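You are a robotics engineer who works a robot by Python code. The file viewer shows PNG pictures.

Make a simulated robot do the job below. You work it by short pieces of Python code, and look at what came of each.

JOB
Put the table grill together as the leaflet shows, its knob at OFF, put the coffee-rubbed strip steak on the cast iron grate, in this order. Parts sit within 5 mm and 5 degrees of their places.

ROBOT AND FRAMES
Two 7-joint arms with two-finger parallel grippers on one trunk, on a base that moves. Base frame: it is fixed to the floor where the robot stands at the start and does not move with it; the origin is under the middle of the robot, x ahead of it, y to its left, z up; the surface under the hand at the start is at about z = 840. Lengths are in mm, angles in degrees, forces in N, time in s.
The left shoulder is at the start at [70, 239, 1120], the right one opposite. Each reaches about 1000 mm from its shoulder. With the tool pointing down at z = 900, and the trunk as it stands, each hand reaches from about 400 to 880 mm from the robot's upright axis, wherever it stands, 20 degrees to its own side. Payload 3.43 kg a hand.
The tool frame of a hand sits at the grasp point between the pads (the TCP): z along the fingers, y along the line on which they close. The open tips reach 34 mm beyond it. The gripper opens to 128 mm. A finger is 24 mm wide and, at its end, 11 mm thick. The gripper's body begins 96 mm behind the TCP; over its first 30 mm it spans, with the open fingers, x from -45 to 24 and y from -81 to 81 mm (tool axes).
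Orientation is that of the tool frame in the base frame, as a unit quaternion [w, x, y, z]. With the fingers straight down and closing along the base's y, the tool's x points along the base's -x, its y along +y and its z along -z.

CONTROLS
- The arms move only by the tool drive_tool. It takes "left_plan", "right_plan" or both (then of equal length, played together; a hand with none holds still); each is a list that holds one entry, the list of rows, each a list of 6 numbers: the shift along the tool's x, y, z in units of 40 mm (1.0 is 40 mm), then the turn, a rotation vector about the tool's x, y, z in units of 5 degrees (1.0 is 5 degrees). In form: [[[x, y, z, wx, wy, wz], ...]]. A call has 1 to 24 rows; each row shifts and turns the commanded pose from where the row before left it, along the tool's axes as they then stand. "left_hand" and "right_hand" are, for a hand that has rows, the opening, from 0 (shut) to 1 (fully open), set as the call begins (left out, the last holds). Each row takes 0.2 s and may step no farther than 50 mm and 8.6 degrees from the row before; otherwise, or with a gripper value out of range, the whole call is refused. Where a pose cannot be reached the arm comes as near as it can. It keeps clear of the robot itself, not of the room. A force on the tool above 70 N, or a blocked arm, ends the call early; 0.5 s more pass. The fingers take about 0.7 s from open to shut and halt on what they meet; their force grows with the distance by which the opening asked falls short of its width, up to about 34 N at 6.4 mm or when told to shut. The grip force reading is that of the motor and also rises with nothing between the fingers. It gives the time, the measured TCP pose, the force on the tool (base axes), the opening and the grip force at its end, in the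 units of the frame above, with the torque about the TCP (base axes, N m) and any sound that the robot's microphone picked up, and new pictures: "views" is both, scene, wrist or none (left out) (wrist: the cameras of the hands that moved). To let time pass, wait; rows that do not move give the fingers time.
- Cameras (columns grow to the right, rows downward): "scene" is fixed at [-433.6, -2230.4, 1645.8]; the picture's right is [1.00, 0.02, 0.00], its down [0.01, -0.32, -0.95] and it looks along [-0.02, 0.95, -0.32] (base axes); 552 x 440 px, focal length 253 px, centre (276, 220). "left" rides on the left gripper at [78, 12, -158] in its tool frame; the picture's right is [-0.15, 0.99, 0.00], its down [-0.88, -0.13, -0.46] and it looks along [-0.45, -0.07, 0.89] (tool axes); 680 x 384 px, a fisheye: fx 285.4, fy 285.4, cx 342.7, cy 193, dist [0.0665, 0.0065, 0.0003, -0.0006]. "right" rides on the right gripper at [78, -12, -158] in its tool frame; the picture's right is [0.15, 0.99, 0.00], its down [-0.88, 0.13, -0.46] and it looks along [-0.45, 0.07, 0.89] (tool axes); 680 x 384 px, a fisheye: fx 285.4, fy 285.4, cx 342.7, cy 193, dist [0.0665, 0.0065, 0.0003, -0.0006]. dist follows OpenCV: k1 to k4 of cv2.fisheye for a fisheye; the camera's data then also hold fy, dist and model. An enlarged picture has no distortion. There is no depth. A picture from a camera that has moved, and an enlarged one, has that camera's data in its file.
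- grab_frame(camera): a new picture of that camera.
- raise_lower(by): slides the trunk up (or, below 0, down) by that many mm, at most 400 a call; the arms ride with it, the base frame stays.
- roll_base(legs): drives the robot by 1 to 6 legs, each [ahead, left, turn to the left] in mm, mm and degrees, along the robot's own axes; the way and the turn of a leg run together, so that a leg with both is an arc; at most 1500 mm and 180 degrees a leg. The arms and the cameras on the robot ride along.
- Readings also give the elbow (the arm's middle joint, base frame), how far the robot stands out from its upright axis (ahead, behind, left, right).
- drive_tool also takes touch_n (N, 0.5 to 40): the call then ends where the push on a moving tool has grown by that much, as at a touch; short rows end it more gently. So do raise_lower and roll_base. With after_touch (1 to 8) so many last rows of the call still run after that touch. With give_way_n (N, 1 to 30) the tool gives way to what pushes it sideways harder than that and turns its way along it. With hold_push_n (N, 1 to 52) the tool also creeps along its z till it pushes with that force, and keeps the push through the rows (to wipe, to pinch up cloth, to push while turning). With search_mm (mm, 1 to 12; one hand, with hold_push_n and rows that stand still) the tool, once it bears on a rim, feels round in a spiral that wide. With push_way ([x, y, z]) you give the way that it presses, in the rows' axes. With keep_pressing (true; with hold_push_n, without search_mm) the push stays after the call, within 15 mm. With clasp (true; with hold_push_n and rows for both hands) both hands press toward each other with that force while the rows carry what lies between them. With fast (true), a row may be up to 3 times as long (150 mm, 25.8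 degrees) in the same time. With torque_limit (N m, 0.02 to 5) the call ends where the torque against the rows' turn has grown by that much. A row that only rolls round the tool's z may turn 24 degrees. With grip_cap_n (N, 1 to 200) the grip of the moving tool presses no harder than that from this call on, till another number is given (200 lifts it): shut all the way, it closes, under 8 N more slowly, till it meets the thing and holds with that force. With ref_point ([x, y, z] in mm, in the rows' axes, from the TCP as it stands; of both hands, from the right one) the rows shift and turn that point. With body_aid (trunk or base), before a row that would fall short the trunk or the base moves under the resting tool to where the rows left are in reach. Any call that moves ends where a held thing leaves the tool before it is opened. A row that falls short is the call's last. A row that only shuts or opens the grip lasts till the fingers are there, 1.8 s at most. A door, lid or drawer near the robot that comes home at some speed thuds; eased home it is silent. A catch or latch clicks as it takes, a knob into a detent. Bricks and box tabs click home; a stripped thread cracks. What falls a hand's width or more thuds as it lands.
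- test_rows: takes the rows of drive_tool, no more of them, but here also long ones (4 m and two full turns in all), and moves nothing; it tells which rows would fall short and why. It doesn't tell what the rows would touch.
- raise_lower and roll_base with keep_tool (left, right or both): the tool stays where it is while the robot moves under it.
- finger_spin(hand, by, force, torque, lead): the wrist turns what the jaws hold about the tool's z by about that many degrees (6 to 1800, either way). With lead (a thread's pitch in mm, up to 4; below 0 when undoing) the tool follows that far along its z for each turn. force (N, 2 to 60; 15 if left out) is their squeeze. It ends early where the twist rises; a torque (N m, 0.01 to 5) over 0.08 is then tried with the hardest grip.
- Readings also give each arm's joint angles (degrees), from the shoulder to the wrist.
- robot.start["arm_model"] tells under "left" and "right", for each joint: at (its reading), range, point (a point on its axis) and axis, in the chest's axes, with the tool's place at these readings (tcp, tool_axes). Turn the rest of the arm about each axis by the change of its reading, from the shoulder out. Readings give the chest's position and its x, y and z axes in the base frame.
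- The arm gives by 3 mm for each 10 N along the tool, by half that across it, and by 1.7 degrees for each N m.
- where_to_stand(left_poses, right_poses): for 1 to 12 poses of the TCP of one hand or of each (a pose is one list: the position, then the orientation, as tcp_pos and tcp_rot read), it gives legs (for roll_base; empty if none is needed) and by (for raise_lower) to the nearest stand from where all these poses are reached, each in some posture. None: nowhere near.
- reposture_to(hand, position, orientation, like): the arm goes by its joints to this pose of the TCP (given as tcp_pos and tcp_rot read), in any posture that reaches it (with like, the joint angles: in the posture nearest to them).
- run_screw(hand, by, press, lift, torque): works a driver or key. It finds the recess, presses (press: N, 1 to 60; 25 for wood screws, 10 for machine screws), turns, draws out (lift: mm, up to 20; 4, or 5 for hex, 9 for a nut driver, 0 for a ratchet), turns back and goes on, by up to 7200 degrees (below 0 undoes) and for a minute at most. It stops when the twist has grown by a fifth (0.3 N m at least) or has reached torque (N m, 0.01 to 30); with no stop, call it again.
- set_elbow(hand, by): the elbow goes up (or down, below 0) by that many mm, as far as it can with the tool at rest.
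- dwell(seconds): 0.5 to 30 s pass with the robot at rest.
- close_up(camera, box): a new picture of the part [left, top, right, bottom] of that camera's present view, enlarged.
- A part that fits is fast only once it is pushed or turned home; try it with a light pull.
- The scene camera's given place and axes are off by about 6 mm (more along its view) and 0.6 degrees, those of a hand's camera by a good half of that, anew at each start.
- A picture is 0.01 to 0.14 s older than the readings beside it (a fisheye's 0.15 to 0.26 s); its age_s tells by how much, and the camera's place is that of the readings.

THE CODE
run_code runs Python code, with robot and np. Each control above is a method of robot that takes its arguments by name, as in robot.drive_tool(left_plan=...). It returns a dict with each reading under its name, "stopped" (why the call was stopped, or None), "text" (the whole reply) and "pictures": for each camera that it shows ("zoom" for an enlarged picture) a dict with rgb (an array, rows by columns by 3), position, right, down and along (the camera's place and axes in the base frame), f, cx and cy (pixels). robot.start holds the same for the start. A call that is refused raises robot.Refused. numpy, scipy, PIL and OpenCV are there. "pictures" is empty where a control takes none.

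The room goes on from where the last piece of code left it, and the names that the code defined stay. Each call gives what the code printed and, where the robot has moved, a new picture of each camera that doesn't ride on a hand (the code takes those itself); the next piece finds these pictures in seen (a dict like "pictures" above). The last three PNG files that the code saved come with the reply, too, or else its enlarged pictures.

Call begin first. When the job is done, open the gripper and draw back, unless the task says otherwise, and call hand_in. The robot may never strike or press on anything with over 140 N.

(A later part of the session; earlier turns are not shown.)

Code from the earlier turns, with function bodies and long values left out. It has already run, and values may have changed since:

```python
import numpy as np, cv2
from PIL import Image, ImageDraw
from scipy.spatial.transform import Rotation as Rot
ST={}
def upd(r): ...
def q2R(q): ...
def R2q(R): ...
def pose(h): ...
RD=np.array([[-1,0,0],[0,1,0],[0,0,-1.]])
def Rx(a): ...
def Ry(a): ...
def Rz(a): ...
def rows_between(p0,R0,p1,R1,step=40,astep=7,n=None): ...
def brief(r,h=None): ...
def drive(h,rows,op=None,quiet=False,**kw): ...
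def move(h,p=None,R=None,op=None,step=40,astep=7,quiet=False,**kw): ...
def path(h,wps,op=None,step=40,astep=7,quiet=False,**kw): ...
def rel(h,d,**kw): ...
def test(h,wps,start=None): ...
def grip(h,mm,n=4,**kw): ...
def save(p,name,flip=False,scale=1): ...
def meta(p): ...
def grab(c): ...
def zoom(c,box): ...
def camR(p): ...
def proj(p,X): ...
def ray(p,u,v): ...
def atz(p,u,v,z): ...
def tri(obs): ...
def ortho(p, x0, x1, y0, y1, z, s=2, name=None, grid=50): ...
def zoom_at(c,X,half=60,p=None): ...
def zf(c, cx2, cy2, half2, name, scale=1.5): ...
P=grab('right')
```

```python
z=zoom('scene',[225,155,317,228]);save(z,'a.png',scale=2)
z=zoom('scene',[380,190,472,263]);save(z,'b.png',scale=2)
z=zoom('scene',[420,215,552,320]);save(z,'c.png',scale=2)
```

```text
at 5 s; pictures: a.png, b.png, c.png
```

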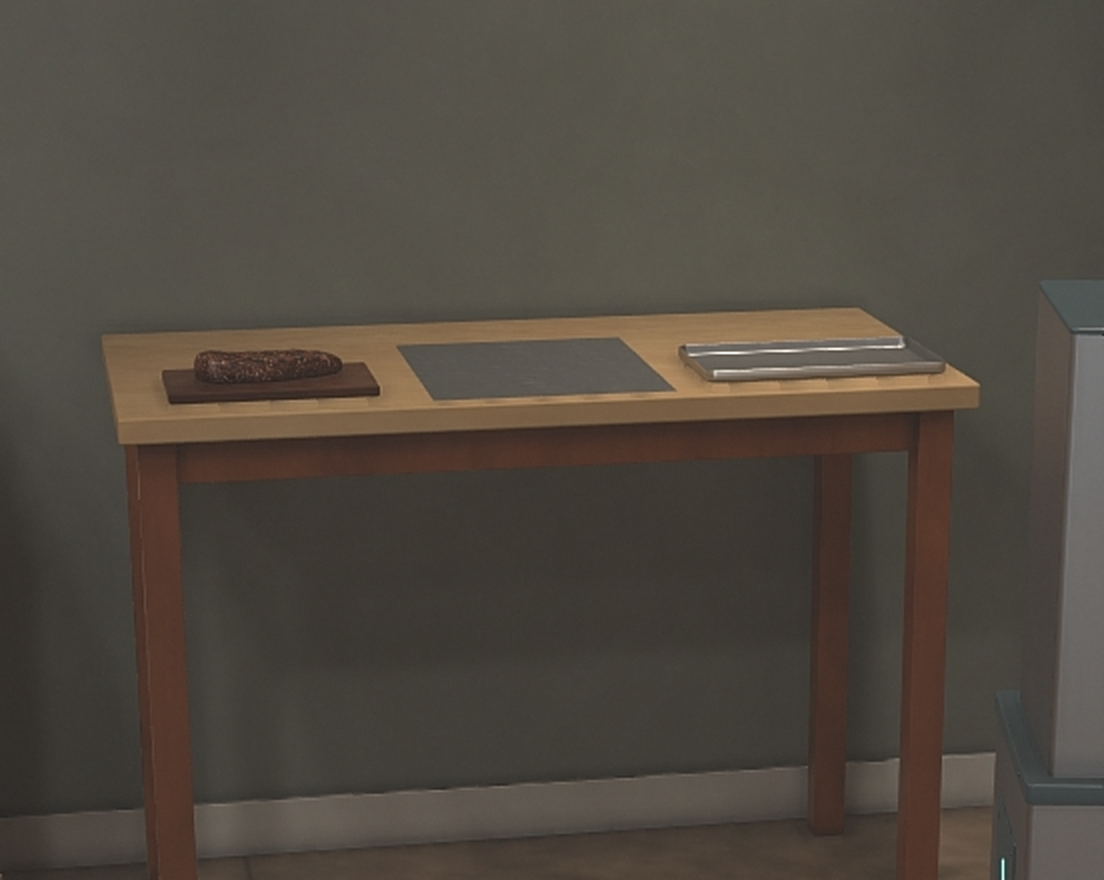

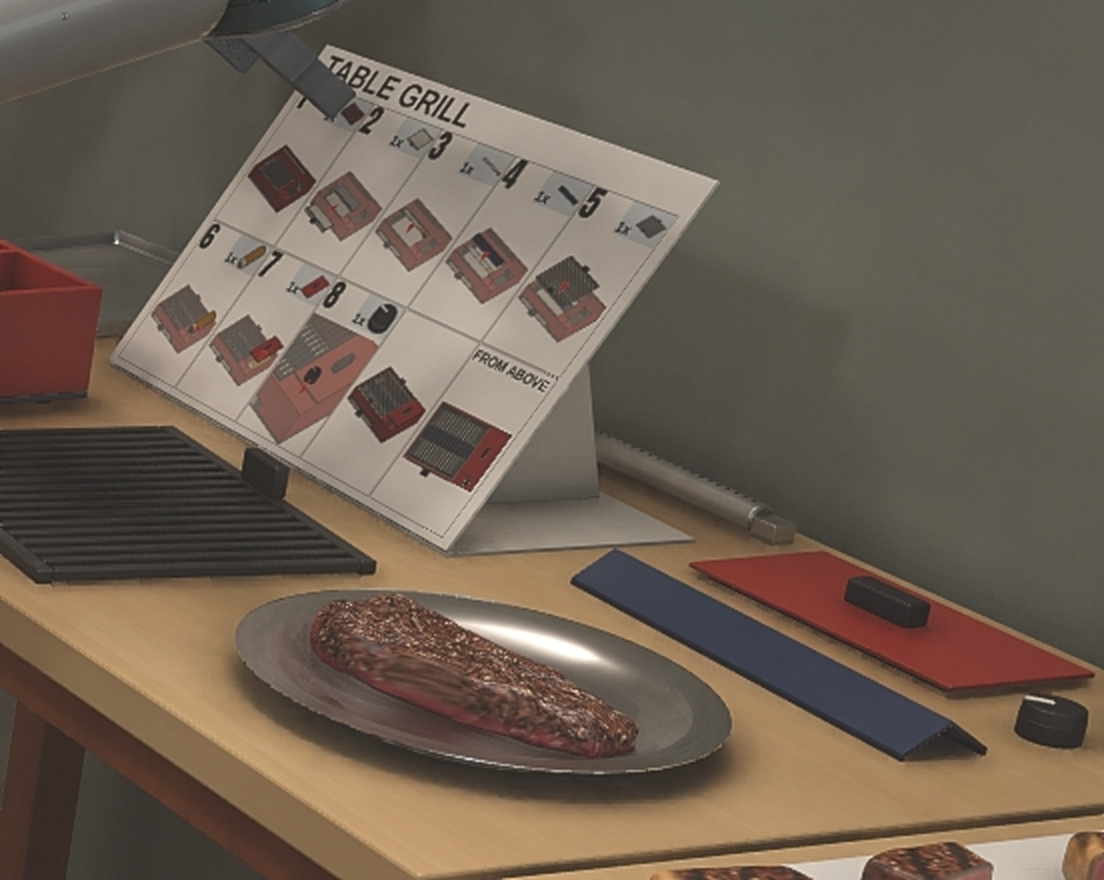

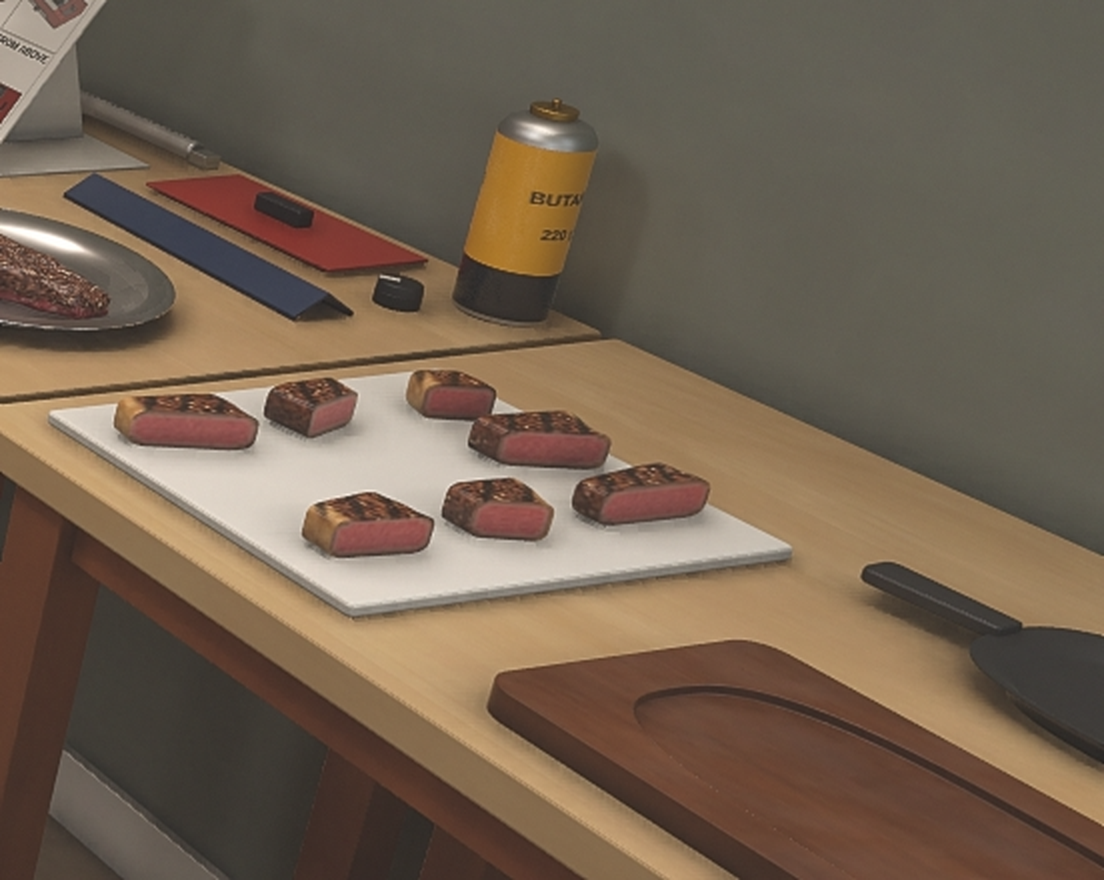

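```python
move('right',[560,-300,1200],Ry(-10)@RD)
test('left',[([450,230,1150],Rz(10)@RD)])
test('left',[([450,230,1150],Rz(10)@Ry(15)@RD)])
test('left',[([500,230,1100],Rz(10)@RD)])
```

```text
right p [ 560.4 -302.2 1196. ] z [ 0.177  0.008 -0.984] y [-0.005  1.     0.008] F [-0.3, -0.6, 0.2] T [0.0, 0.02, 0.03] op 128.1 gf 0.1
  >> right joints allow a turn about the tool's z of: [310.0, -40.0]
2 rows: every row is in reach
2 rows: every row is in reach
2 rows: every row is in reach
at 7 s; pictures: scene
```

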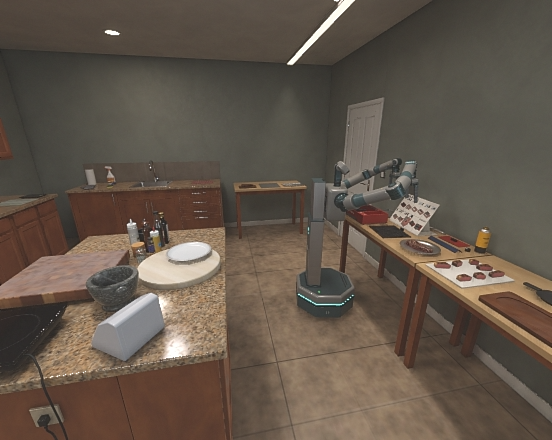

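```python
SN={}
def snap(h,key=None):
    P=grab(h); P['tcp']=pose(h); P['hand']=h
    if key: SN[key]=P
    return P
move('left',[450,230,1130],Rz(10)@RD)
r=upd(robot.dwell(seconds=0.5)); brief(r,'left')
P=snap('left','b1'); save(P,'l.png',flip=True,scale=2)
```

```text
left p [ 448.   231.1 1132.1] z [ 0.002  0.002 -1.   ] y [-0.171  0.985  0.002] F [-0.6, 0.2, -0.5] T [-0.04, -0.01, 0.03] op 128.1 gf 0.0
  >> left joints allow a turn about the tool's z of: [80.0, -290.0]
left p [ 447.8  231.1 1132.2] z [ 0.002  0.002 -1.   ] y [-0.169  0.986  0.002] F [-0.7, -0.4, -0.6] T [0.0, 0.0, 0.01] op 128.1 gf 0.0
at 10 s; pictures: scene, l.png
```

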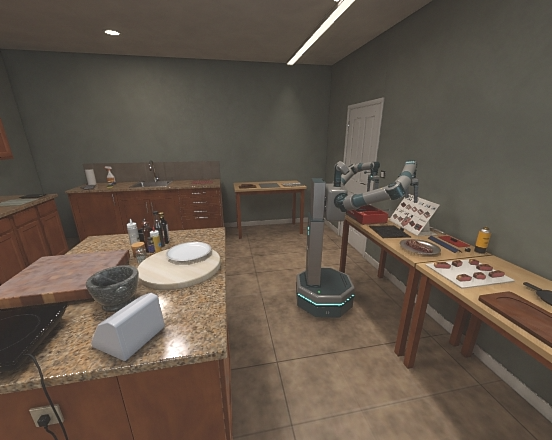

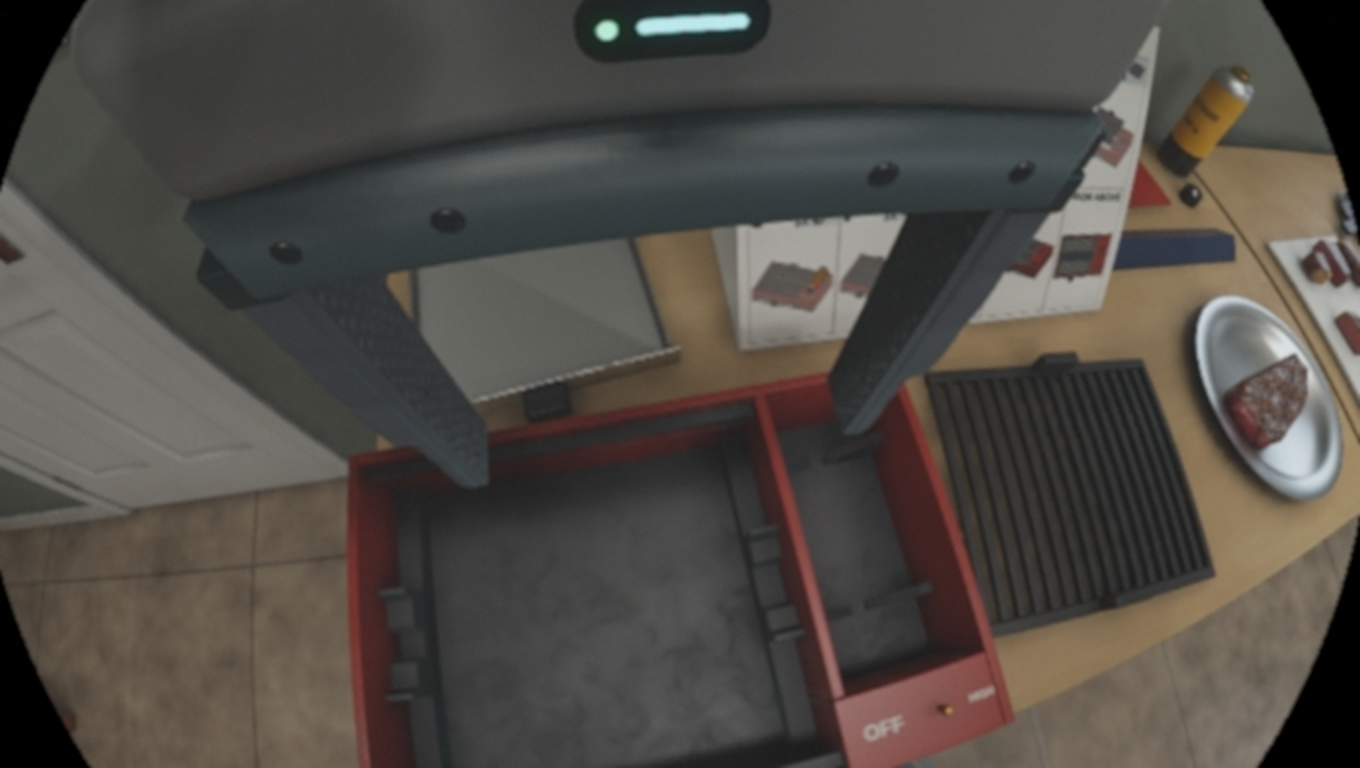

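```python
lib2=r'''
def zbox(c,X,half,P=None):
    if P is None: P=grab(c)
    u,v=proj(P,X); H,W=P['rgb'].shape[:2]
    u=min(max(u,half),W-half); v=min(max(v,half),H-half)
    z=zoom(c,[round(u-half),round(v-half),round(u+half),round(v+half)])
    if c!='scene': z['tcp']=pose(c); z['hand']=c
    return z
def lookpose(X,R,dist,off=(25,0)):
    # tool pose such that X lies at dist along tool z from the camera, with tool-xy offset off (at that depth, from the camera)
    cam=np.array([78,0,-158.])
    return np.array(X,float)-R@(cam+np.array([off[0],off[1],dist]))
'''
open('lib2.py','w').write(lib2); exec(lib2)
S=np.array([590,-510,870.])
CV=[]
for yaw,tx,ty,d in [(0,0,0,400),(-45,0,0,400),(-90,0,0,380),(-60,0,-25,400),(0,0,-25,380),(0,20,0,380),(0,-20,0,380),(35,0,0,400)]:
    R=Rz(yaw)@Ry(ty)@Rx(tx)@RD
    p=lookpose(S,R,d,(-50,0))
    CV.append((p,R)); print(np.round(p))
test('right',CV)
```

```text
[ 618. -510. 1112.]
[ 610. -530. 1112.]
[ 590. -538. 1092.]
[ 552. -443. 1101.]
[ 522. -510. 1083.]
[ 618. -586. 1079.]
[ 618. -434. 1079.]
[ 613. -494. 1112.]
16 rows: right hand would fall short: row 12, 16 (row 12: joint 6, 7 at its end (1 is at the shoulder); short by 18.0 mm and 4.0 degrees; another posture of the arm reaches the last pose; with body_aid the robot looks for a place from which the rows are in reach)
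at 10 s; pictures: scene
```

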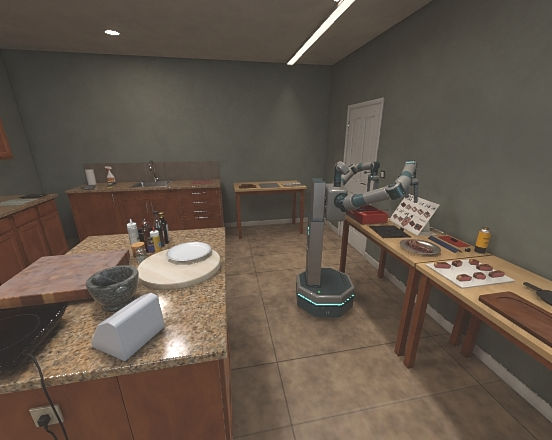

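```python
CV=[]
for yaw,tx,ty,d,off in [(0,0,0,380,(-50,0)),(0,0,-25,380,(-50,0)),(-10,-20,0,360,(-50,0)),(-45,0,0,380,(0,100)),(-90,0,0,360,(-20,-80)),(-135,0,0,380,(-80,0)),(-170,0,-15,380,(-50,0)),(-100,0,-25,380,(-50,0)),(-45,0,-10,330,(0,0))]:
    R=Rz(yaw)@RD
    R=Ry(ty)@Rx(tx)@R
    p=lookpose(S,R,d,off)
    CV.append((p,R)); print(np.round(p))
test('right',CV)
```

```text
[ 618. -510. 1092.]
[ 522. -510. 1083.]
[ 618. -445. 1061.]
[ 574. -636. 1092.]
[ 670. -568. 1072.]
[ 591. -509. 1092.]
[ 506. -515. 1077.]
[ 492. -538. 1069.]
[ 614. -565. 1049.]
18 rows: every row is in reach
at 10 s; pictures: scene
```

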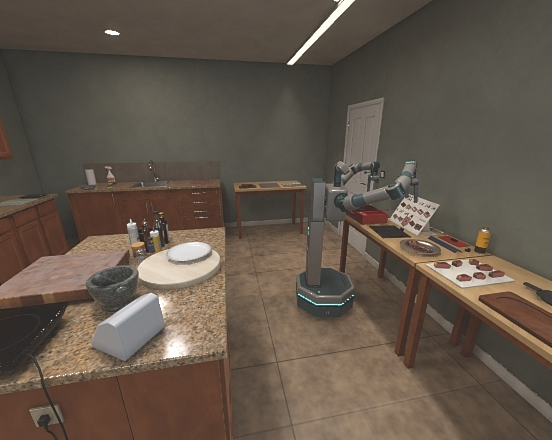

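```python
ZR=[];FR=[]
for p,R in CV:
    r=move('right',p,R,quiet=True)
    if r['stopped']: break
    r=upd(robot.dwell(seconds=0.6))
    print(np.round(pose('right')[0]-p,1), np.round(np.degrees(Rot.from_matrix(pose('right')[1]@R.T).as_rotvec()),2))
    P=snap('right'); FR.append(P)
    ZR.append(zbox('right',S,75,P))
def sheet(Zs,name,cols=3,w=400):
    n=len(Zs); rows=(n+cols-1)//cols
    im=Image.new('RGB',(cols*w,rows*w))
    for i,z in enumerate(Zs):
        im.paste(Image.fromarray(z['rgb']).rotate(180).resize((w,w)),((i%cols)*w,(i//cols)*w))
    im.save(name)
sheet(ZR,'a.png')
```

```text
[0.1 2.7 1.1] [-0.11 -0.11  0.  ]
[ 2.1 -1.1  0.9] [ 0.5   0.18 -0.12]
[-3.6 -2.   0.9] [-0.14 -0.34 -0.08]
[ 1.5  0.8 -0.3] [-0.02  0.26  0.18]
[ 2.3 -0.6 -1. ] [-0.08 -0.24 -0.16]
[-0.2  0.8  1.1] [ 0.15 -0.06  0.28]
[-0.4  0.4 -0.4] [-0.16 -0.01 -0.19]
[-0.3  1.3 -0.5] [0.28 0.22 0.09]
[ 1.6 -0.2  0.8] [-0.52  0.03 -0.14]
at 34 s; pictures: scene, a.png
```

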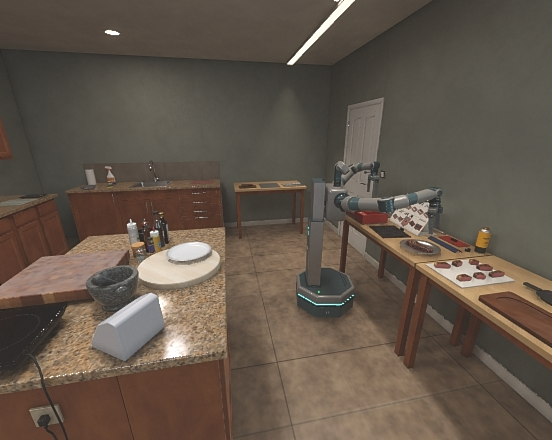

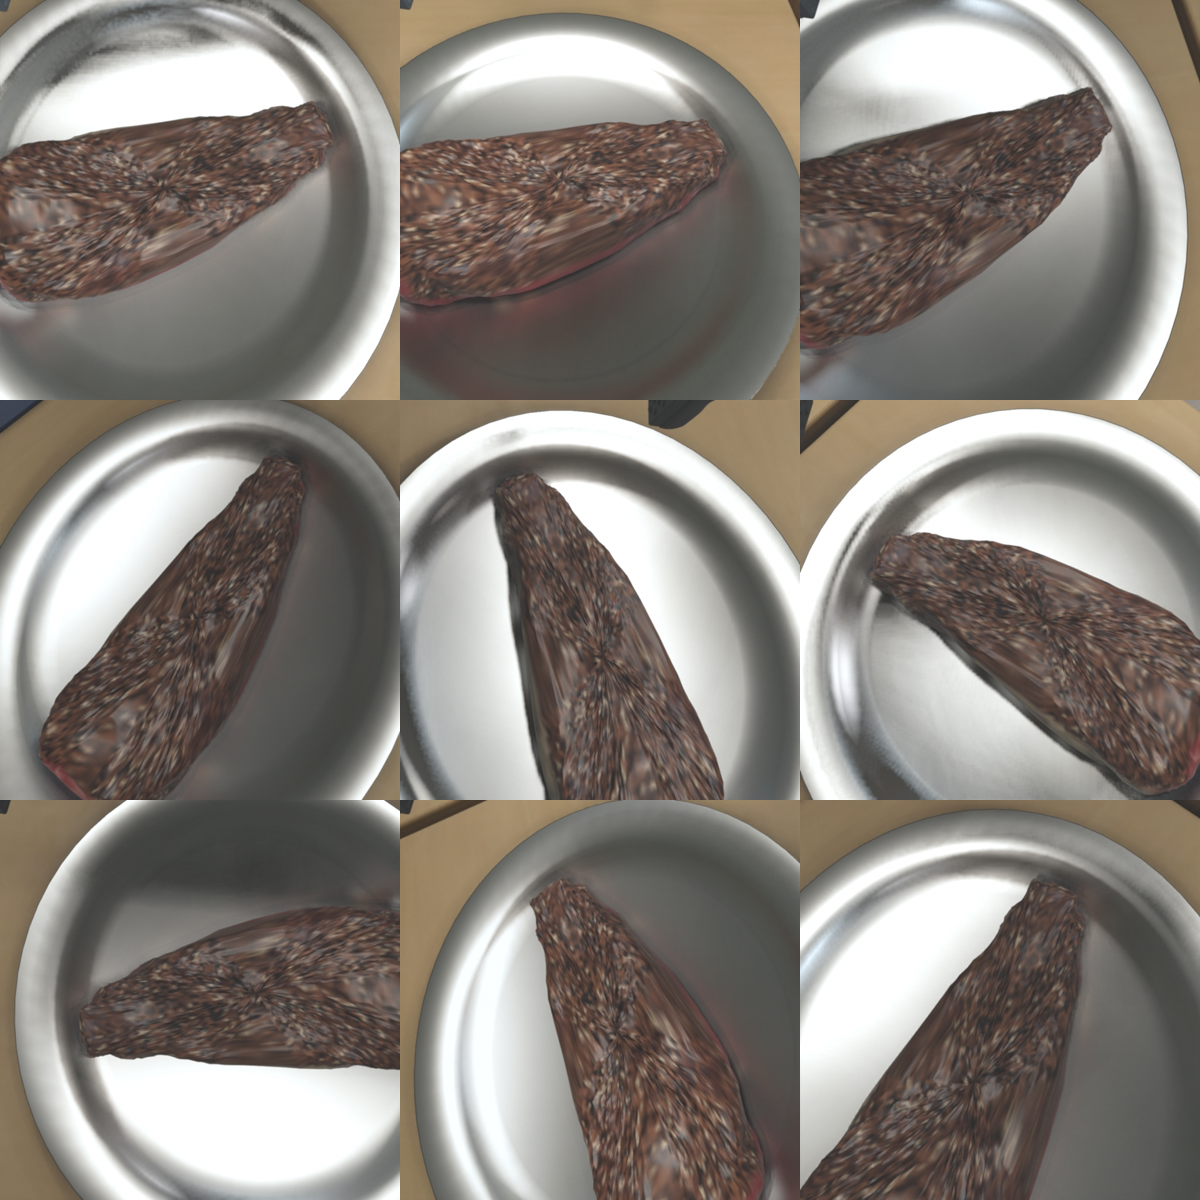

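```python
lib3=r'''
from scipy.optimize import least_squares
def corr(P,x):
    Q=dict(P); p,R=P['tcp']
    dR=R@Rot.from_rotvec(np.radians(x[3:6])).as_matrix()@R.T
    Q['position']=np.array(P['position'],float)+R@np.array(x[:3])
    for k in ('right','down','along'): Q[k]=dR@np.array(P[k],float)
    return Q
def rays(p,uv):
    c=np.stack([(uv[:,0]-p['cx'])/p['f'],(uv[:,1]-p['cy'])/p['f'],np.ones(len(uv))],1)
    d=c@camR(p).T; return d/np.linalg.norm(d,axis=1,keepdims=True)
def match(Zs,tol=8,zr=(830,1100)):
    sift=cv2.SIFT_create(contrastThreshold=0.02,enable_precise_upscale=True); K=[]
    for z in Zs:
        g=cv2.cvtColor(z['rgb'],cv2.COLOR_RGB2GRAY); k,d=sift.detectAndCompute(g,None)
        K.append((np.array([q.pt for q in k]),d))
    M=[];bf=cv2.BFMatcher()
    for i in range(len(Zs)):
        for j in range(i+1,len(Zs)):
            mm=[a for a,b in bf.knnMatch(K[i][1],K[j][1],k=2) if a.distance<0.72*b.distance]
            if len(mm)<6: continue
            a=K[i][0][[m.queryIdx for m in mm]];b=K[j][0][[m.trainIdx for m in mm]]
            da,db=rays(Zs[i],a),rays(Zs[j],b); n=np.cross(da,db); nn=np.linalg.norm(n,axis=1); n/=nn[:,None]
            t=np.array(Zs[j]['position'])-np.array(Zs[i]['position'])
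            e=n@t; s=np.einsum('ij,ij->i',np.cross(t,db),n)/nn
            X=np.array(Zs[i]['position'])+da*s[:,None]
            ok=(np.abs(e)<tol)&(X[:,2]>zr[0])&(X[:,2]<zr[1])
            if ok.sum()>=5: M.append((i,j,a[ok],b[ok]))
    return K,M
def tracks(M):
    par={}
    def f(a):
        while par.setdefault(a,a)!=a: a=par[a]
        return a
    for i,j,a,b in M:
        for u,v in zip(a,b):
            par[f((i,round(u[0],2),round(u[1],2)))]=f((j,round(v[0],2),round(v[1],2)))
    T={}
    for k in list(par): T.setdefault(f(k),[]).append(k)
    return [t for t in T.values() if len(t)>=3 and len(set(k[0] for k in t))==len(t)]
def ba(Zs,T,x0=np.zeros(6)):
    ti=np.array([n for n,t in enumerate(T) for k in t]); vi=np.array([k[0] for t in T for k in t]); uv=np.array([k[1:] for t in T for k in t])
    def res(x,full=False):
        O=np.zeros((len(ti),3));D=np.zeros((len(ti),3))
        for v,z in enumerate(Zs):
            m=vi==v
            if m.any():
                Q=corr(z,x); O[m]=Q['position']; D[m]=rays(Q,uv[m])
        Mm=np.eye(3)[None]-D[:,:,None]*D[:,None,:]
        A=np.zeros((len(T),3,3));b=np.zeros((len(T),3))
        np.add.at(A,ti,Mm);np.add.at(b,ti,np.einsum('nij,nj->ni',Mm,O))
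        X=np.linalg.solve(A,b[...,None])[...,0]
        e=np.einsum('nij,nj->ni',Mm,X[ti]-O)
        if full: return X,e,vi
        return np.concatenate([e.ravel(),x[:3]/4*0.5,x[3:]/0.4*0.5])
    s=least_squares(res,x0,loss='soft_l1',f_scale=0.3)
    return s.x,res
'''
open('lib3.py','w').write(lib3); exec(lib3)
K,M=match(ZR); print([(i,j,len(a)) for i,j,a,b in M])
T=tracks(M); print(len(T))
x,res=ba(ZR,T); print(np.round(x,3))
for xx in (np.zeros(6),x):
    X,e,vi=res(xx,True); print(np.median(np.linalg.norm(e,axis=1)),[np.round(np.median(e[vi==v],0),2).tolist() for v in range(len(ZR))], np.median(X,0))
```

```text
[(0, 1, 33), (0, 2, 266), (0, 3, 233), (0, 7, 71), (0, 8, 189), (1, 2, 30), (1, 3, 67), (1, 7, 213), (1, 8, 56), (2, 3, 49), (2, 4, 32), (2, 5, 40), (2, 6, 262), (2, 7, 41), (2, 8, 148), (3, 4, 30), (3, 5, 12), (3, 6, 169), (3, 7, 75), (3, 8, 234), (4, 5, 210), (4, 6, 29), (4, 7, 6), (4, 8, 30), (5, 6, 58), (5, 7, 11), (5, 8, 27), (6, 7, 69), (7, 8, 92)]
394
[-1.338  2.858  8.687 -0.415 -0.264 -0.417]
3.8356866956157494 [[-0.16, 4.83, 0.27], [-1.38, 3.57, -0.66], [-0.71, 1.89, -0.57], [0.96, -0.19, 0.16], [3.14, -2.71, -0.52], [-1.38, -4.94, 0.55], [-3.48, -6.44, -0.72], [2.24, -2.66, 1.25], [2.7, 0.35, 0.54]] [ 587.90738627 -484.08422617  877.42304154]
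0.5463120559650422 [[0.6, 0.0, 0.06], [-0.47, -0.81, -0.39], [-0.57, -0.04, -0.06], [-0.06, 0.16, 0.04], [0.38, 0.21, -0.08], [-0.73, -0.14, 0.1], [-0.22, -0.05, -0.03], [0.47, 0.78, 0.14], [0.3, -0.15, 0.05]] [ 590.64727173 -483.82971523  874.25006338]
at 34 s; pictures: none, as the robot has not moved
```

```python
CAL={'right':x.copy(),'left':np.zeros(6)}
def tipview(h,op):
    grip(h,op,n=6,quiet=True); upd(robot.dwell(seconds=0.5))
    p,R=pose(h); o=ST[h+'_opening']; P=snap(h); out=[]
    for s in (1,-1):
        X=p+R@np.array([0,s*o/2,28]); z=zbox(h,X,40,P); z['op']=o; z['s']=s; out.append(z)
    return out
def draw_pts(z,pts,col=(0,255,0),flip=True,scale=1,im=None):
    if im is None: im=Image.fromarray(z['rgb']).copy()
    d=ImageDraw.Draw(im)
    for X in pts:
        u,v=proj(z,X); d.line([u-5,v,u+5,v],fill=col); d.line([u,v-5,u,v+5],fill=col)
    return im
move('right',[560,-400,1120],Rz(-10)@RD)
TV=tipview('right',128)+tipview('right',30)
im=Image.new('RGB',(1360,1360))
for i,z in enumerate(TV):
    p,R=z['tcp']; pts=[p+R@np.array([xx,z['s']*z['op']/2,zz]) for xx in (-12,0,12) for zz in (34,0)]
    a=draw_pts(z,pts,(255,0,0)); a=draw_pts(corr(z,CAL['right']),pts,(0,255,0),im=a)
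    im.paste(a,((i%2)*680,(i//2)*680))
im.save('a.png')
```

```text
right p [ 558.3 -399.7 1120.9] z [-0.001  0.006 -1.   ] y [0.169 0.986 0.006] F [0.1, -0.2, 0.4] T [-0.01, -0.01, -0.01] op 128.1 gf 0.1
  >> right joints allow a turn about the tool's z of: [310.0, -40.0]
at 40 s; pictures: scene, a.png
```

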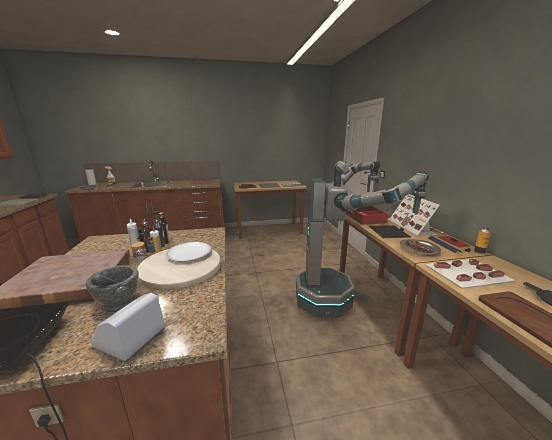

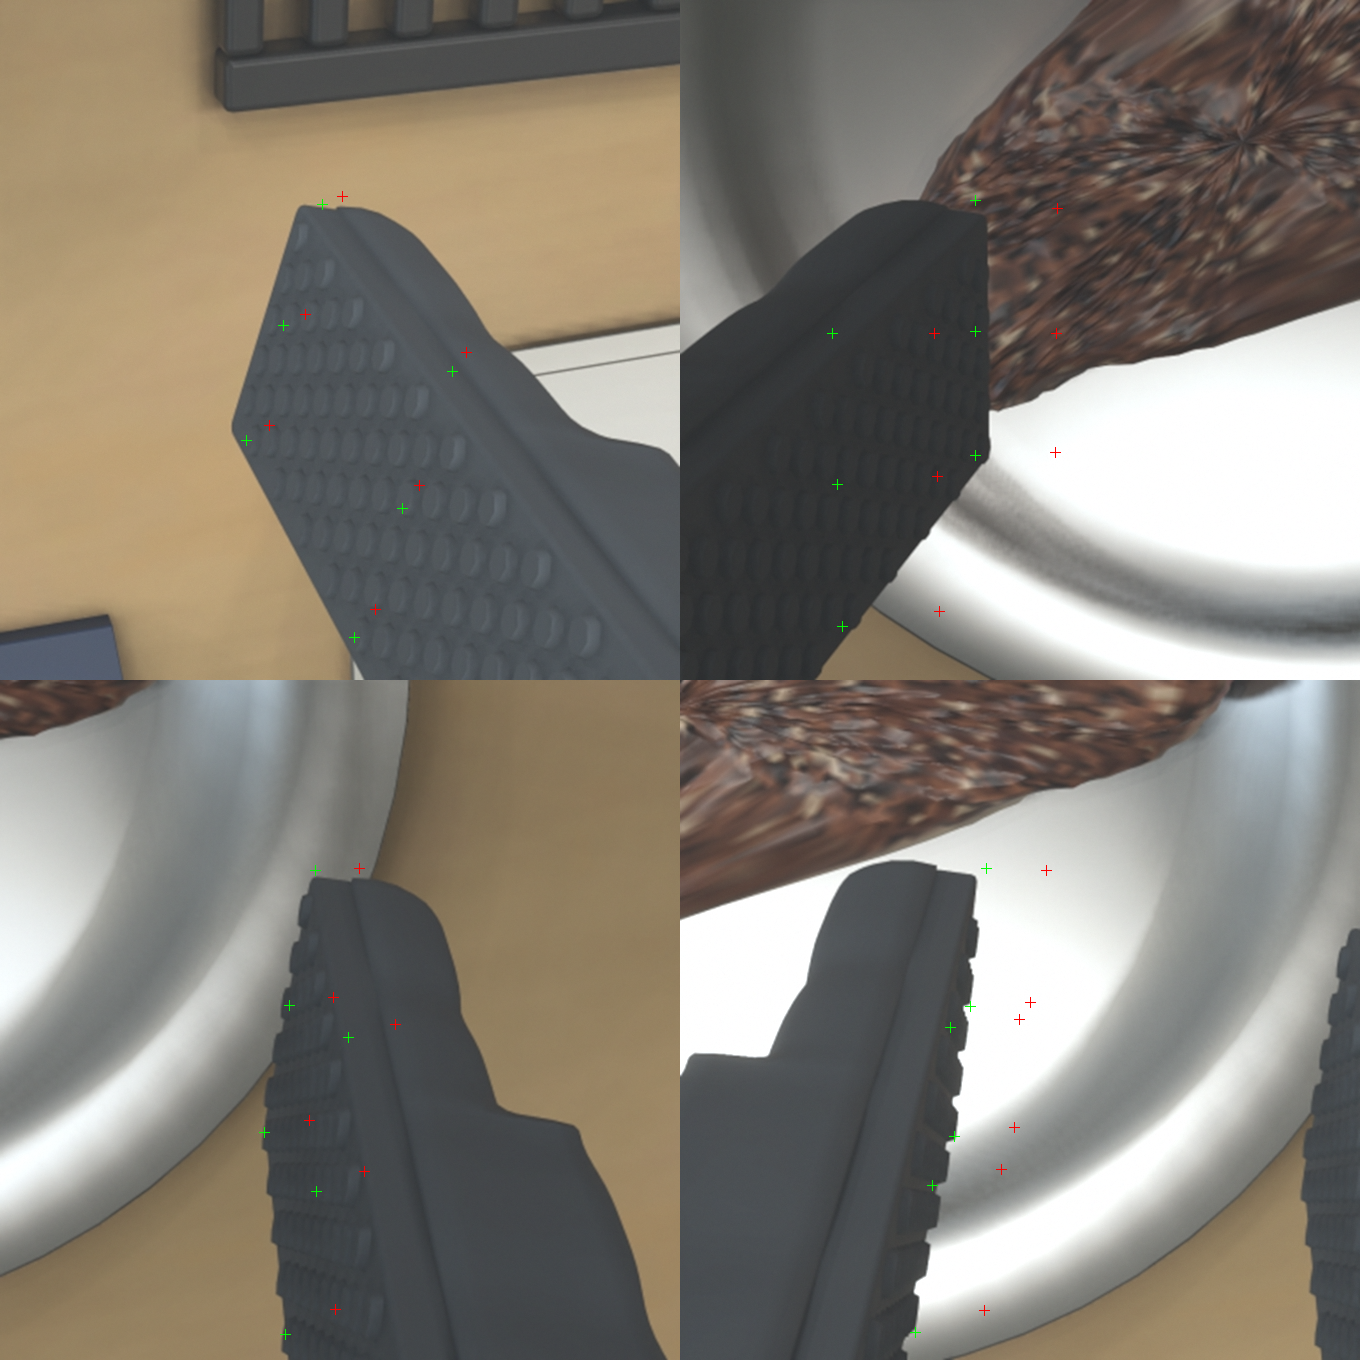

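```python
picksR=[(0,1,302,206),(0,-1,232,428),(1,1,307,215),(1,-1,310,455),(2,1,312,198),(3,1,297,196)]
def tipres(TV,picks,x,g):
    out=[]
    for i,sx,u,v in picks:
        z=TV[i];p,R=z['tcp'];X=p+R@np.array([sx*g[0],z['s']*(z['op']/2+g[1]),g[2]])
        o,d=ray(corr(z,x),u,v); e=(X-o)-d*((X-o)@d); out+=list(R.T@e)
    return np.array(out)
X,e,vi=res(x,True); n=len(vi)
def tot(y):
    rr=res(y[:6]); rr=np.sign(rr)*np.minimum(np.abs(rr),1.5)
    return np.concatenate([rr[:-6]/0.5*np.sqrt(9/n),tipres(TV,picksR,y[:6],y[6:])/0.25,[(y[6]-11.5)/1,(y[7]-0.5)/0.7,(y[8]-34)/0.7],y[:3]/5,y[3:6]/0.4])
s=least_squares(tot,np.r_[x,11.5,0.5,34]); print(np.round(s.x,2)); print(np.round(tipres(TV,picksR,s.x[:6],s.x[6:]).reshape(-1,3),2))
X,e,vi=res(s.x[:6],True); print(np.median(np.linalg.norm(e,axis=1)),[np.round(np.median(e[vi==v],0),2).tolist() for v in range(len(ZR))], np.median(X,0))
CAL['right']=s.x[:6].copy(); GT=s.x[6:].copy(); resR=res
grip('right',128,quiet=True)
move('left',[600,330,1130],Rz(10)@RD)
TL=tipview('left',128)+tipview('left',30)
im=Image.new('RGB',(1360,1360))
for i,z in enumerate(TL):
    p,R=z['tcp']; pts=[p+R@np.array([xx,z['s']*z['op']/2,zz]) for xx in (-12,0,12) for zz in (34,)]
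    a=draw_pts(z,pts,(255,0,0))
    im.paste(a,((i%2)*680,(i//2)*680))
im.save('a.png')
```

```text
[ 2.55  4.    4.27 -0.24 -0.76 -0.08 11.66  0.5  34.36]
[[ 0.02  0.09 -0.03]
 [-0.08  0.08 -0.07]
 [ 0.13 -0.08  0.  ]
 [ 0.17 -0.14  0.02]
 [-0.   -0.17  0.01]
 [-0.08  0.25 -0.03]]
0.7283610969767454 [[0.5, 0.42, 0.1], [-0.37, -0.39, -0.27], [-0.41, -0.07, -0.03], [-0.72, 0.1, -0.12], [0.73, -0.49, -0.11], [-0.78, 0.06, 0.08], [-0.29, -0.02, -0.05], [0.64, 0.91, 0.18], [0.78, -0.74, 0.1]] [ 590.58769    -483.20122178  875.38859794]
left p [ 600.7  328.2 1128.4] z [ 0.002 -0.002 -1.   ] y [-0.179  0.984 -0.002] F [0.3, 0.3, -0.2] T [0.01, 0.01, 0.03] op 128.1 gf 0.2
  >> left joints allow a turn about the tool's z of: [50.0, -310.0]
at 49 s; pictures: scene, a.png
```

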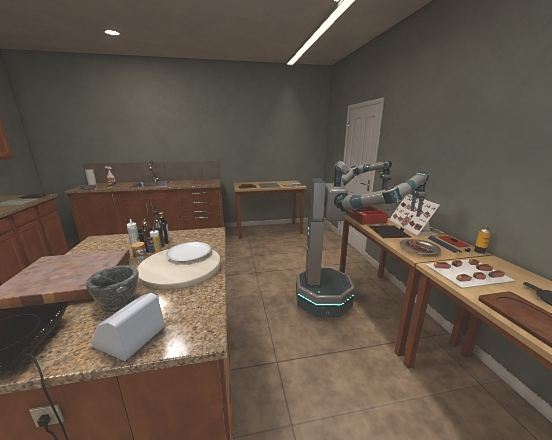

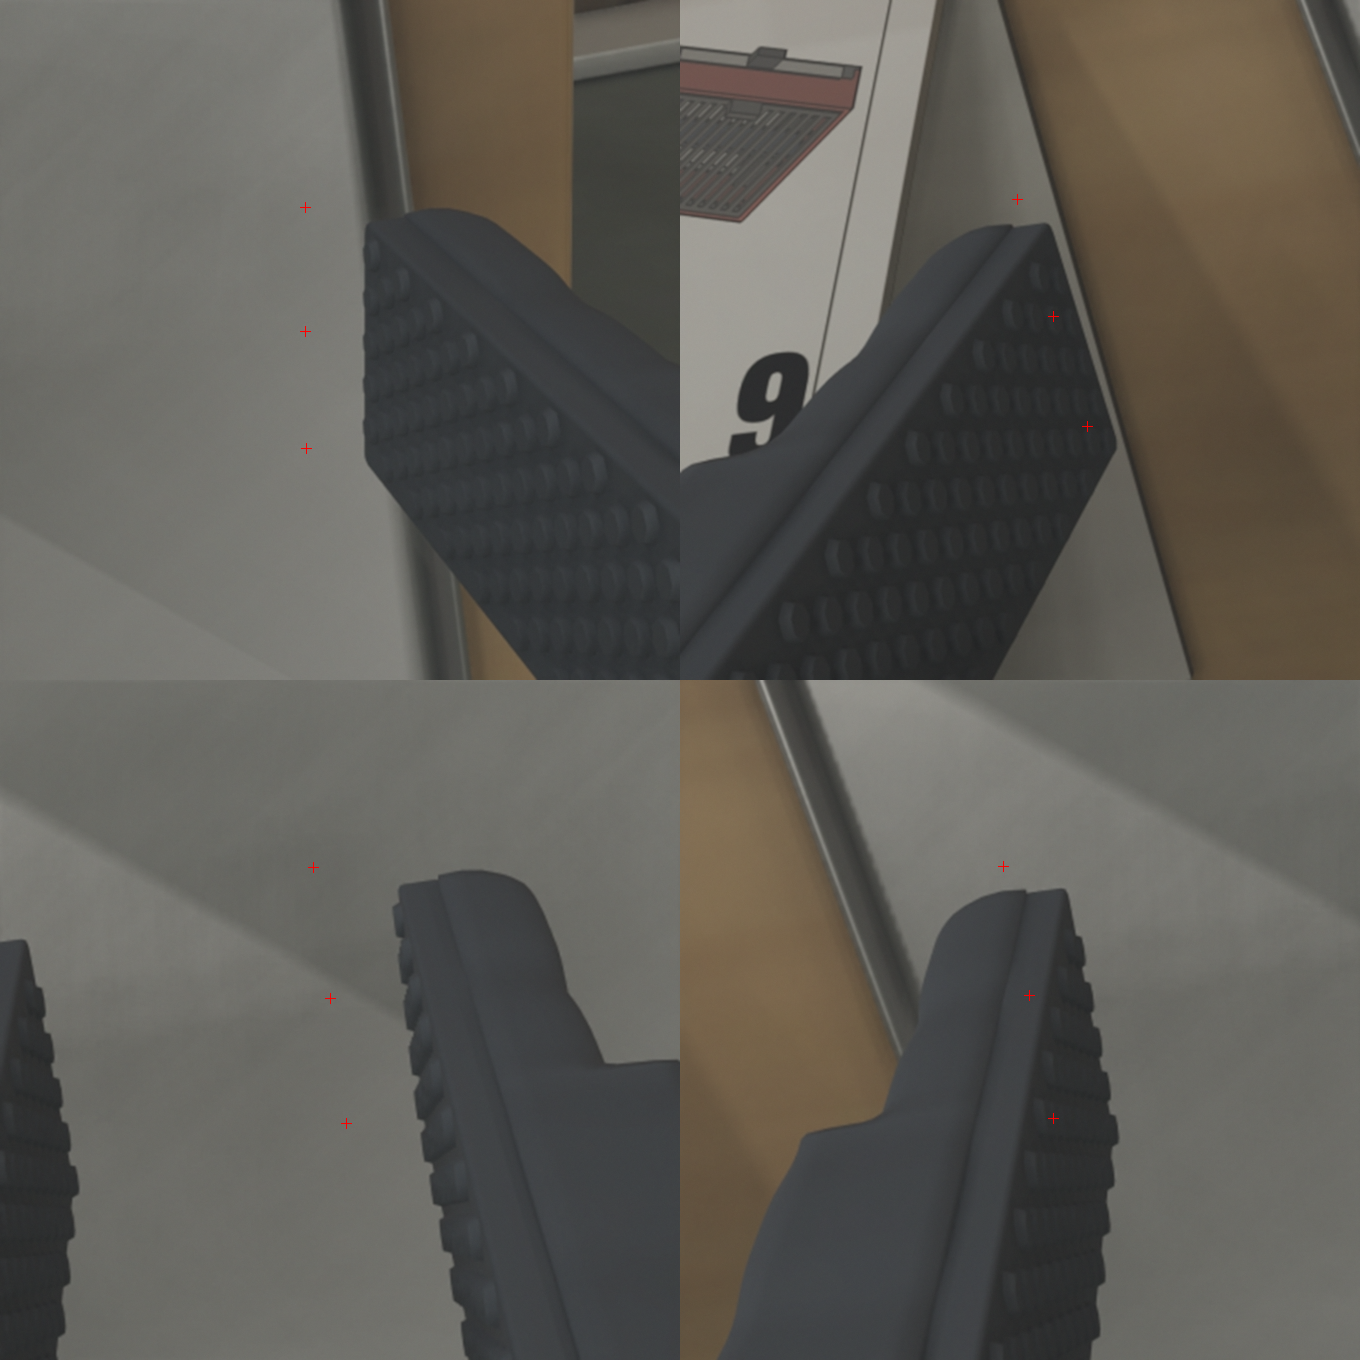

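```python
grip('left',128,quiet=True)
LF=np.array([720,60,930.])
CV=[]
for yaw,ty,roll,d,off in [(0,-35,0,400,(-50,0)),(-25,-40,0,380,(-30,0)),(10,-55,0,330,(-30,50)),(0,-35,-45,450,(-20,-80)),(-10,-40,-90,380,(-50,0)),(0,-35,-135,330,(0,0)),(-10,-35,-180,400,(-50,0)),(-25,-45,-90,450,(0,100))]:
    R=Rz(yaw)@Ry(ty)@RD@Rz(roll)
    p=lookpose(LF,R,d,off)
    CV.append((p,R)); print(np.round(p))
test('left',[([560,200,1170],CV[0][1])]+CV)
```

```text
[ 604.   60. 1144.]
[ 624.  105. 1131.]
[ 617.   -9. 1068.]
[ 540.  158. 1160.]
[ 584.  112. 1100.]
[ 576.  115. 1039.]
[ 561.   88. 1112.]
[ 630.  188. 1207.]
18 rows: every row is in reach
at 51 s; pictures: scene
```

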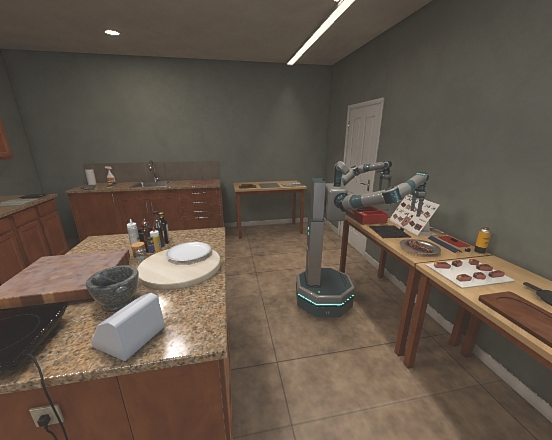

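```python
CV[5]=(lookpose(LF,CV[5][1],360,(0,0)),CV[5][1])
move('left',[560,200,1170],CV[0][1],quiet=True)
ZL=[];FL=[]
for p,R in CV:
    r=move('left',p,R,quiet=True)
    if r['stopped']: break
    r=upd(robot.dwell(seconds=0.6))
    P=snap('left'); FL.append(P)
    ZL.append(zbox('left',LF,70,P))
sheet(ZL,'a.png',cols=4,w=300)
K,M=match(ZL,tol=10); print([(i,j,len(a)) for i,j,a,b in M])
TLk=tracks(M); print(len(TLk))
xl,resL=ba(ZL,TLk); print(np.round(xl,3))
for xx in (np.zeros(6),xl):
    X,e,vi=resL(xx,True); print(np.median(np.linalg.norm(e,axis=1)),[np.round(np.median(e[vi==v],0),2).tolist() for v in range(len(ZL))], np.median(X,0))
picksL=[(0,1,368,224),(0,-1,366,458),(1,1,368,223),(1,-1,436,447),(2,1,400,206),(3,1,385,208)]
print(np.round(tipres(TL,picksL,xl,GT).reshape(-1,3),2))
```

```text
[(0, 1, 404), (0, 2, 299), (0, 3, 355), (0, 4, 343), (0, 5, 337), (0, 6, 328), (0, 7, 357), (1, 2, 246), (1, 3, 181), (1, 4, 183), (1, 5, 262), (1, 6, 254), (1, 7, 226), (2, 3, 196), (2, 4, 222), (2, 5, 195), (2, 6, 166), (2, 7, 201), (3, 4, 366), (3, 5, 275), (3, 6, 262), (3, 7, 434), (4, 5, 365), (4, 6, 306), (4, 7, 299), (5, 6, 400), (5, 7, 245), (6, 7, 301)]
515
[-0.862 -3.761  2.171  0.103  0.247  0.1  ]
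3.76336162336013 [[-2.66, -2.5, -2.47], [-2.63, -1.98, -1.43], [0.26, -1.81, -0.69], [0.65, -2.08, 0.9], [2.68, -0.6, 2.41], [0.61, 3.78, 0.69], [-0.06, 5.45, -0.36], [1.44, -0.95, 1.06]] [700.96995588  66.52648216 945.51418633]
0.6745987196531209 [[-0.9, 0.16, -0.84], [0.39, 0.21, 0.26], [0.0, -0.07, -0.03], [0.48, 0.14, 0.43], [0.95, -0.62, 0.87], [-0.53, -0.05, -0.36], [-0.05, 0.12, -0.02], [-0.23, 0.13, -0.18]] [703.33050193  64.02116662 946.03000608]
[[ 1.26 -0.18  0.5 ]
 [ 0.99 -0.11  0.51]
 [ 1.32  0.55  0.68]
 [ 1.42  0.52  0.89]
 [ 1.53 -2.19  0.6 ]
 [ 1.56 -1.48  0.34]]
at 74 s; pictures: scene, a.png
```

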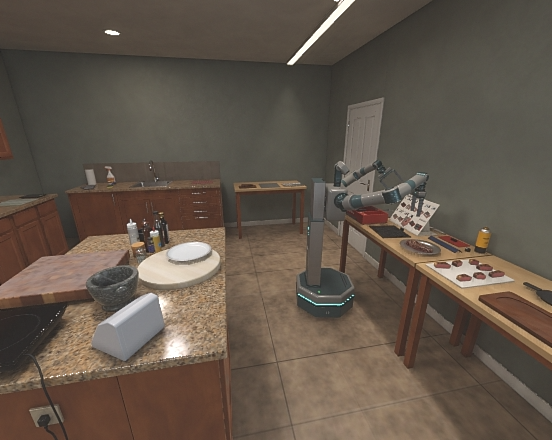

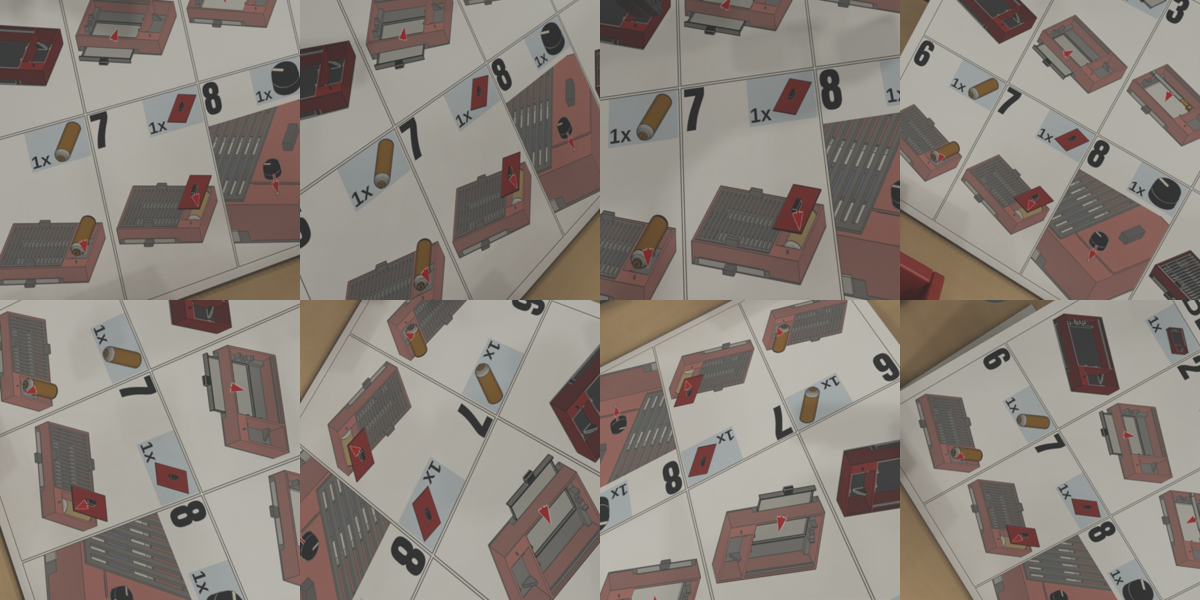

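```python
for z in TV+TL+ZL[:3]:
    p,R=z['tcp']; print(np.round(R.T@(np.array(z['position'])-p),2), z.get('op'), z['age_s'])
for z in FL+FR:
    p,R=z['tcp']; print(np.round(R.T@(np.array(z['position'])-p),2), np.round(R.T@np.array(z['along']),4),np.round(R.T@np.array(z['right']),4))
print(ST['left_tcp_rot'],ST['left_tcp_pos'])
```

```text
[  75.1   -12.21 -157.46] 128.1 0.209
[  75.1   -12.21 -157.46] 128.1 0.209
[  75.78  -11.78 -158.52] 30.2 0.213
[  75.78  -11.78 -158.52] 30.2 0.213
[  76.64   10.93 -159.26] 128.1 0.209
[  76.64   10.93 -159.26] 128.1 0.209
[  75.96   13.23 -158.6 ] 30.1 0.212
[  75.96   13.23 -158.6 ] 30.1 0.212
[  76.16   10.91 -157.49] None 0.21
[  77.44   12.75 -158.15] None 0.206
[  77.06   10.91 -159.21] None 0.2
[  76.16   10.91 -157.49] [-0.4518 -0.0679  0.8896] [-0.1463  0.9892  0.0012]
[  77.44   12.75 -158.15] [-0.45   -0.0698  0.8904] [-0.147   0.9891  0.0032]
[  77.06   10.91 -159.21] [-0.4511 -0.0639  0.8901] [-0.1458  0.9893 -0.0028]
[  78.57   11.31 -158.67] [-0.4514 -0.0661  0.8898] [-0.148   0.9891 -0.0017]
[  77.49   11.81 -158.19] [-0.4529 -0.0658  0.8891] [-0.1457  0.9893 -0.001 ]
[  79.12   10.24 -158.55] [-0.4536 -0.0671  0.8887] [-1.474e-01  9.891e-01 -4.000e-04]
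[  79.95   12.11 -158.16] [-0.4506 -0.0678  0.8902] [-0.1464  0.9893  0.0013]
[  77.46   11.39 -157.49] [-0.4493 -0.0691  0.8907] [-0.1477  0.989   0.0022]
[  76.58  -13.32 -160.03] [-0.4491  0.0678  0.891 ] [ 0.1452  0.9894 -0.0022]
[  76.22  -11.62 -158.88] [-0.4494  0.0636  0.8911] [0.1442 0.9896 0.002 ]
[  74.99  -10.73 -158.27] [-0.4511  0.067   0.8899] [ 1.464e-01  9.892e-01 -2.000e-04]
[  76.71   -8.63 -157.05] [-0.4506  0.0636  0.8905] [0.1429 0.9897 0.0018]
[  78.34  -11.45 -158.56] [-0.4504  0.0656  0.8904] [0.148 0.989 0.002]
[  77.47  -11.46 -157.49] [-0.4496  0.0678  0.8906] [ 0.1467  0.9891 -0.0013]
[  77.73  -11.19 -158.46] [-0.4507  0.068   0.89  ] [ 1.477e-01  9.891e-01 -8.000e-04]
[  75.52  -10.5  -157.92] [-0.4517  0.0671  0.8896] [1.478e-01 9.891e-01 5.000e-04]
[  77.24  -10.67 -158.28] [-0.4493  0.0659  0.891 ] [0.1473 0.9891 0.0011]
[0.205, -0.497, 0.778, -0.326] [630.1, 190.0, 1207.2]
at 74 s; pictures: none, as the robot has not moved
```

```python
def orth(A):
    U,s,Vt=np.linalg.svd(A); return U@Vt
CN={}
for h,F in (('left',FL),('right',FR)):
    c=np.mean([z['tcp'][1].T@(np.array(z['position'])-z['tcp'][0]) for z in F],0)
    Rc=orth(np.mean([z['tcp'][1].T@camR(z) for z in F],0)); CN[h]=(c,Rc); print(c,Rc.T)
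def blend(z,F,w):
    # w=1: from TCP reading, w=0: from camera data
    c,Rc=CN[z['hand']]; p,R=z['tcp']
    Rf=orth(camR(F)); R2=Rf@Rc.T; p2=np.array(F['position'])-R2@c
    Rb=orth(w*R+(1-w)*R2); pb=w*p+(1-w)*p2
    Q=dict(z); Q['tcp']=(pb,Rb); Q['position']=pb+Rb@c
    Rz_=Rb@Rc@Rf.T@camR(z); Q['right'],Q['down'],Q['along']=Rz_.T
    return Q
for w in (0,0.5,1):
    for Z,F,Tk in ((ZL,FL,TLk),(ZR,FR,T)):
        Zb=[blend(z,f,w) for z,f in zip(Z,F)]
        xx,rr=ba(Zb,Tk); X,e,vi=rr(xx,True); print(w,np.round(xx,2),np.round(np.median(np.linalg.norm(e,axis=1)),3))
```

```text
[  77.90626186   11.42974839 -158.23939899] [[-1.46759569e-01  9.89172161e-01  2.53129988e-04]
 [-8.80200179e-01 -1.30475055e-01 -4.56315576e-01]
 [-4.51341637e-01 -6.71914824e-02  8.89817976e-01]]
[  76.75656698  -11.06319101 -158.32396695] [[ 1.46253099e-01  9.89247152e-01  3.21708342e-04]
 [-8.80852111e-01  1.30375665e-01 -4.55084328e-01]
 [-4.50232818e-01  6.62741157e-02  8.90448287e-01]]
0 [-0.88 -3.77  2.06  0.1   0.25  0.09] 0.673
0 [-1.49  2.9   8.53 -0.41 -0.24 -0.42] 0.552
0.5 [-2.45 -3.91  2.22  0.08  0.52  0.04] 0.46
0.5 [-1.45  4.6   3.25 -0.11 -0.14 -0.28] 0.252
1 [-4.16 -4.15  2.45  0.02  0.79  0.  ] 0.594
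1 [-2.12  6.53 -2.48  0.2   0.07 -0.13] 0.389
at 74 s; pictures: none, as the robot has not moved
```

```python
move('left',[600,330,1130],Rz(10)@RD,quiet=True)
def tipview2(h):
    out=[]
    for op in (128,30):
        grip(h,op,n=6,quiet=True); upd(robot.dwell(seconds=0.5))
        o=ST[h+'_opening']; F=snap(h); Fb=blend(F,F,0.5); p,R=Fb['tcp']
        for s in (1,-1):
            X=p+R@np.array([0,s*o/2,28]); z=blend(zbox(h,X,40,Fb),F,0.5); z['op']=o; z['s']=s; out.append(z)
    grip(h,128,quiet=True)
    im=Image.new('RGB',(1360,1000))
    for i,z in enumerate(out): im.paste(Image.fromarray(z['rgb'][:500]),((i%2)*680,(i//2)*500))
    im.save(h+'tips.png')
    return out
TV=tipview2('right');TL=tipview2('left')
```

```text
at 88 s; pictures: scene, righttips.png, lefttips.png
```

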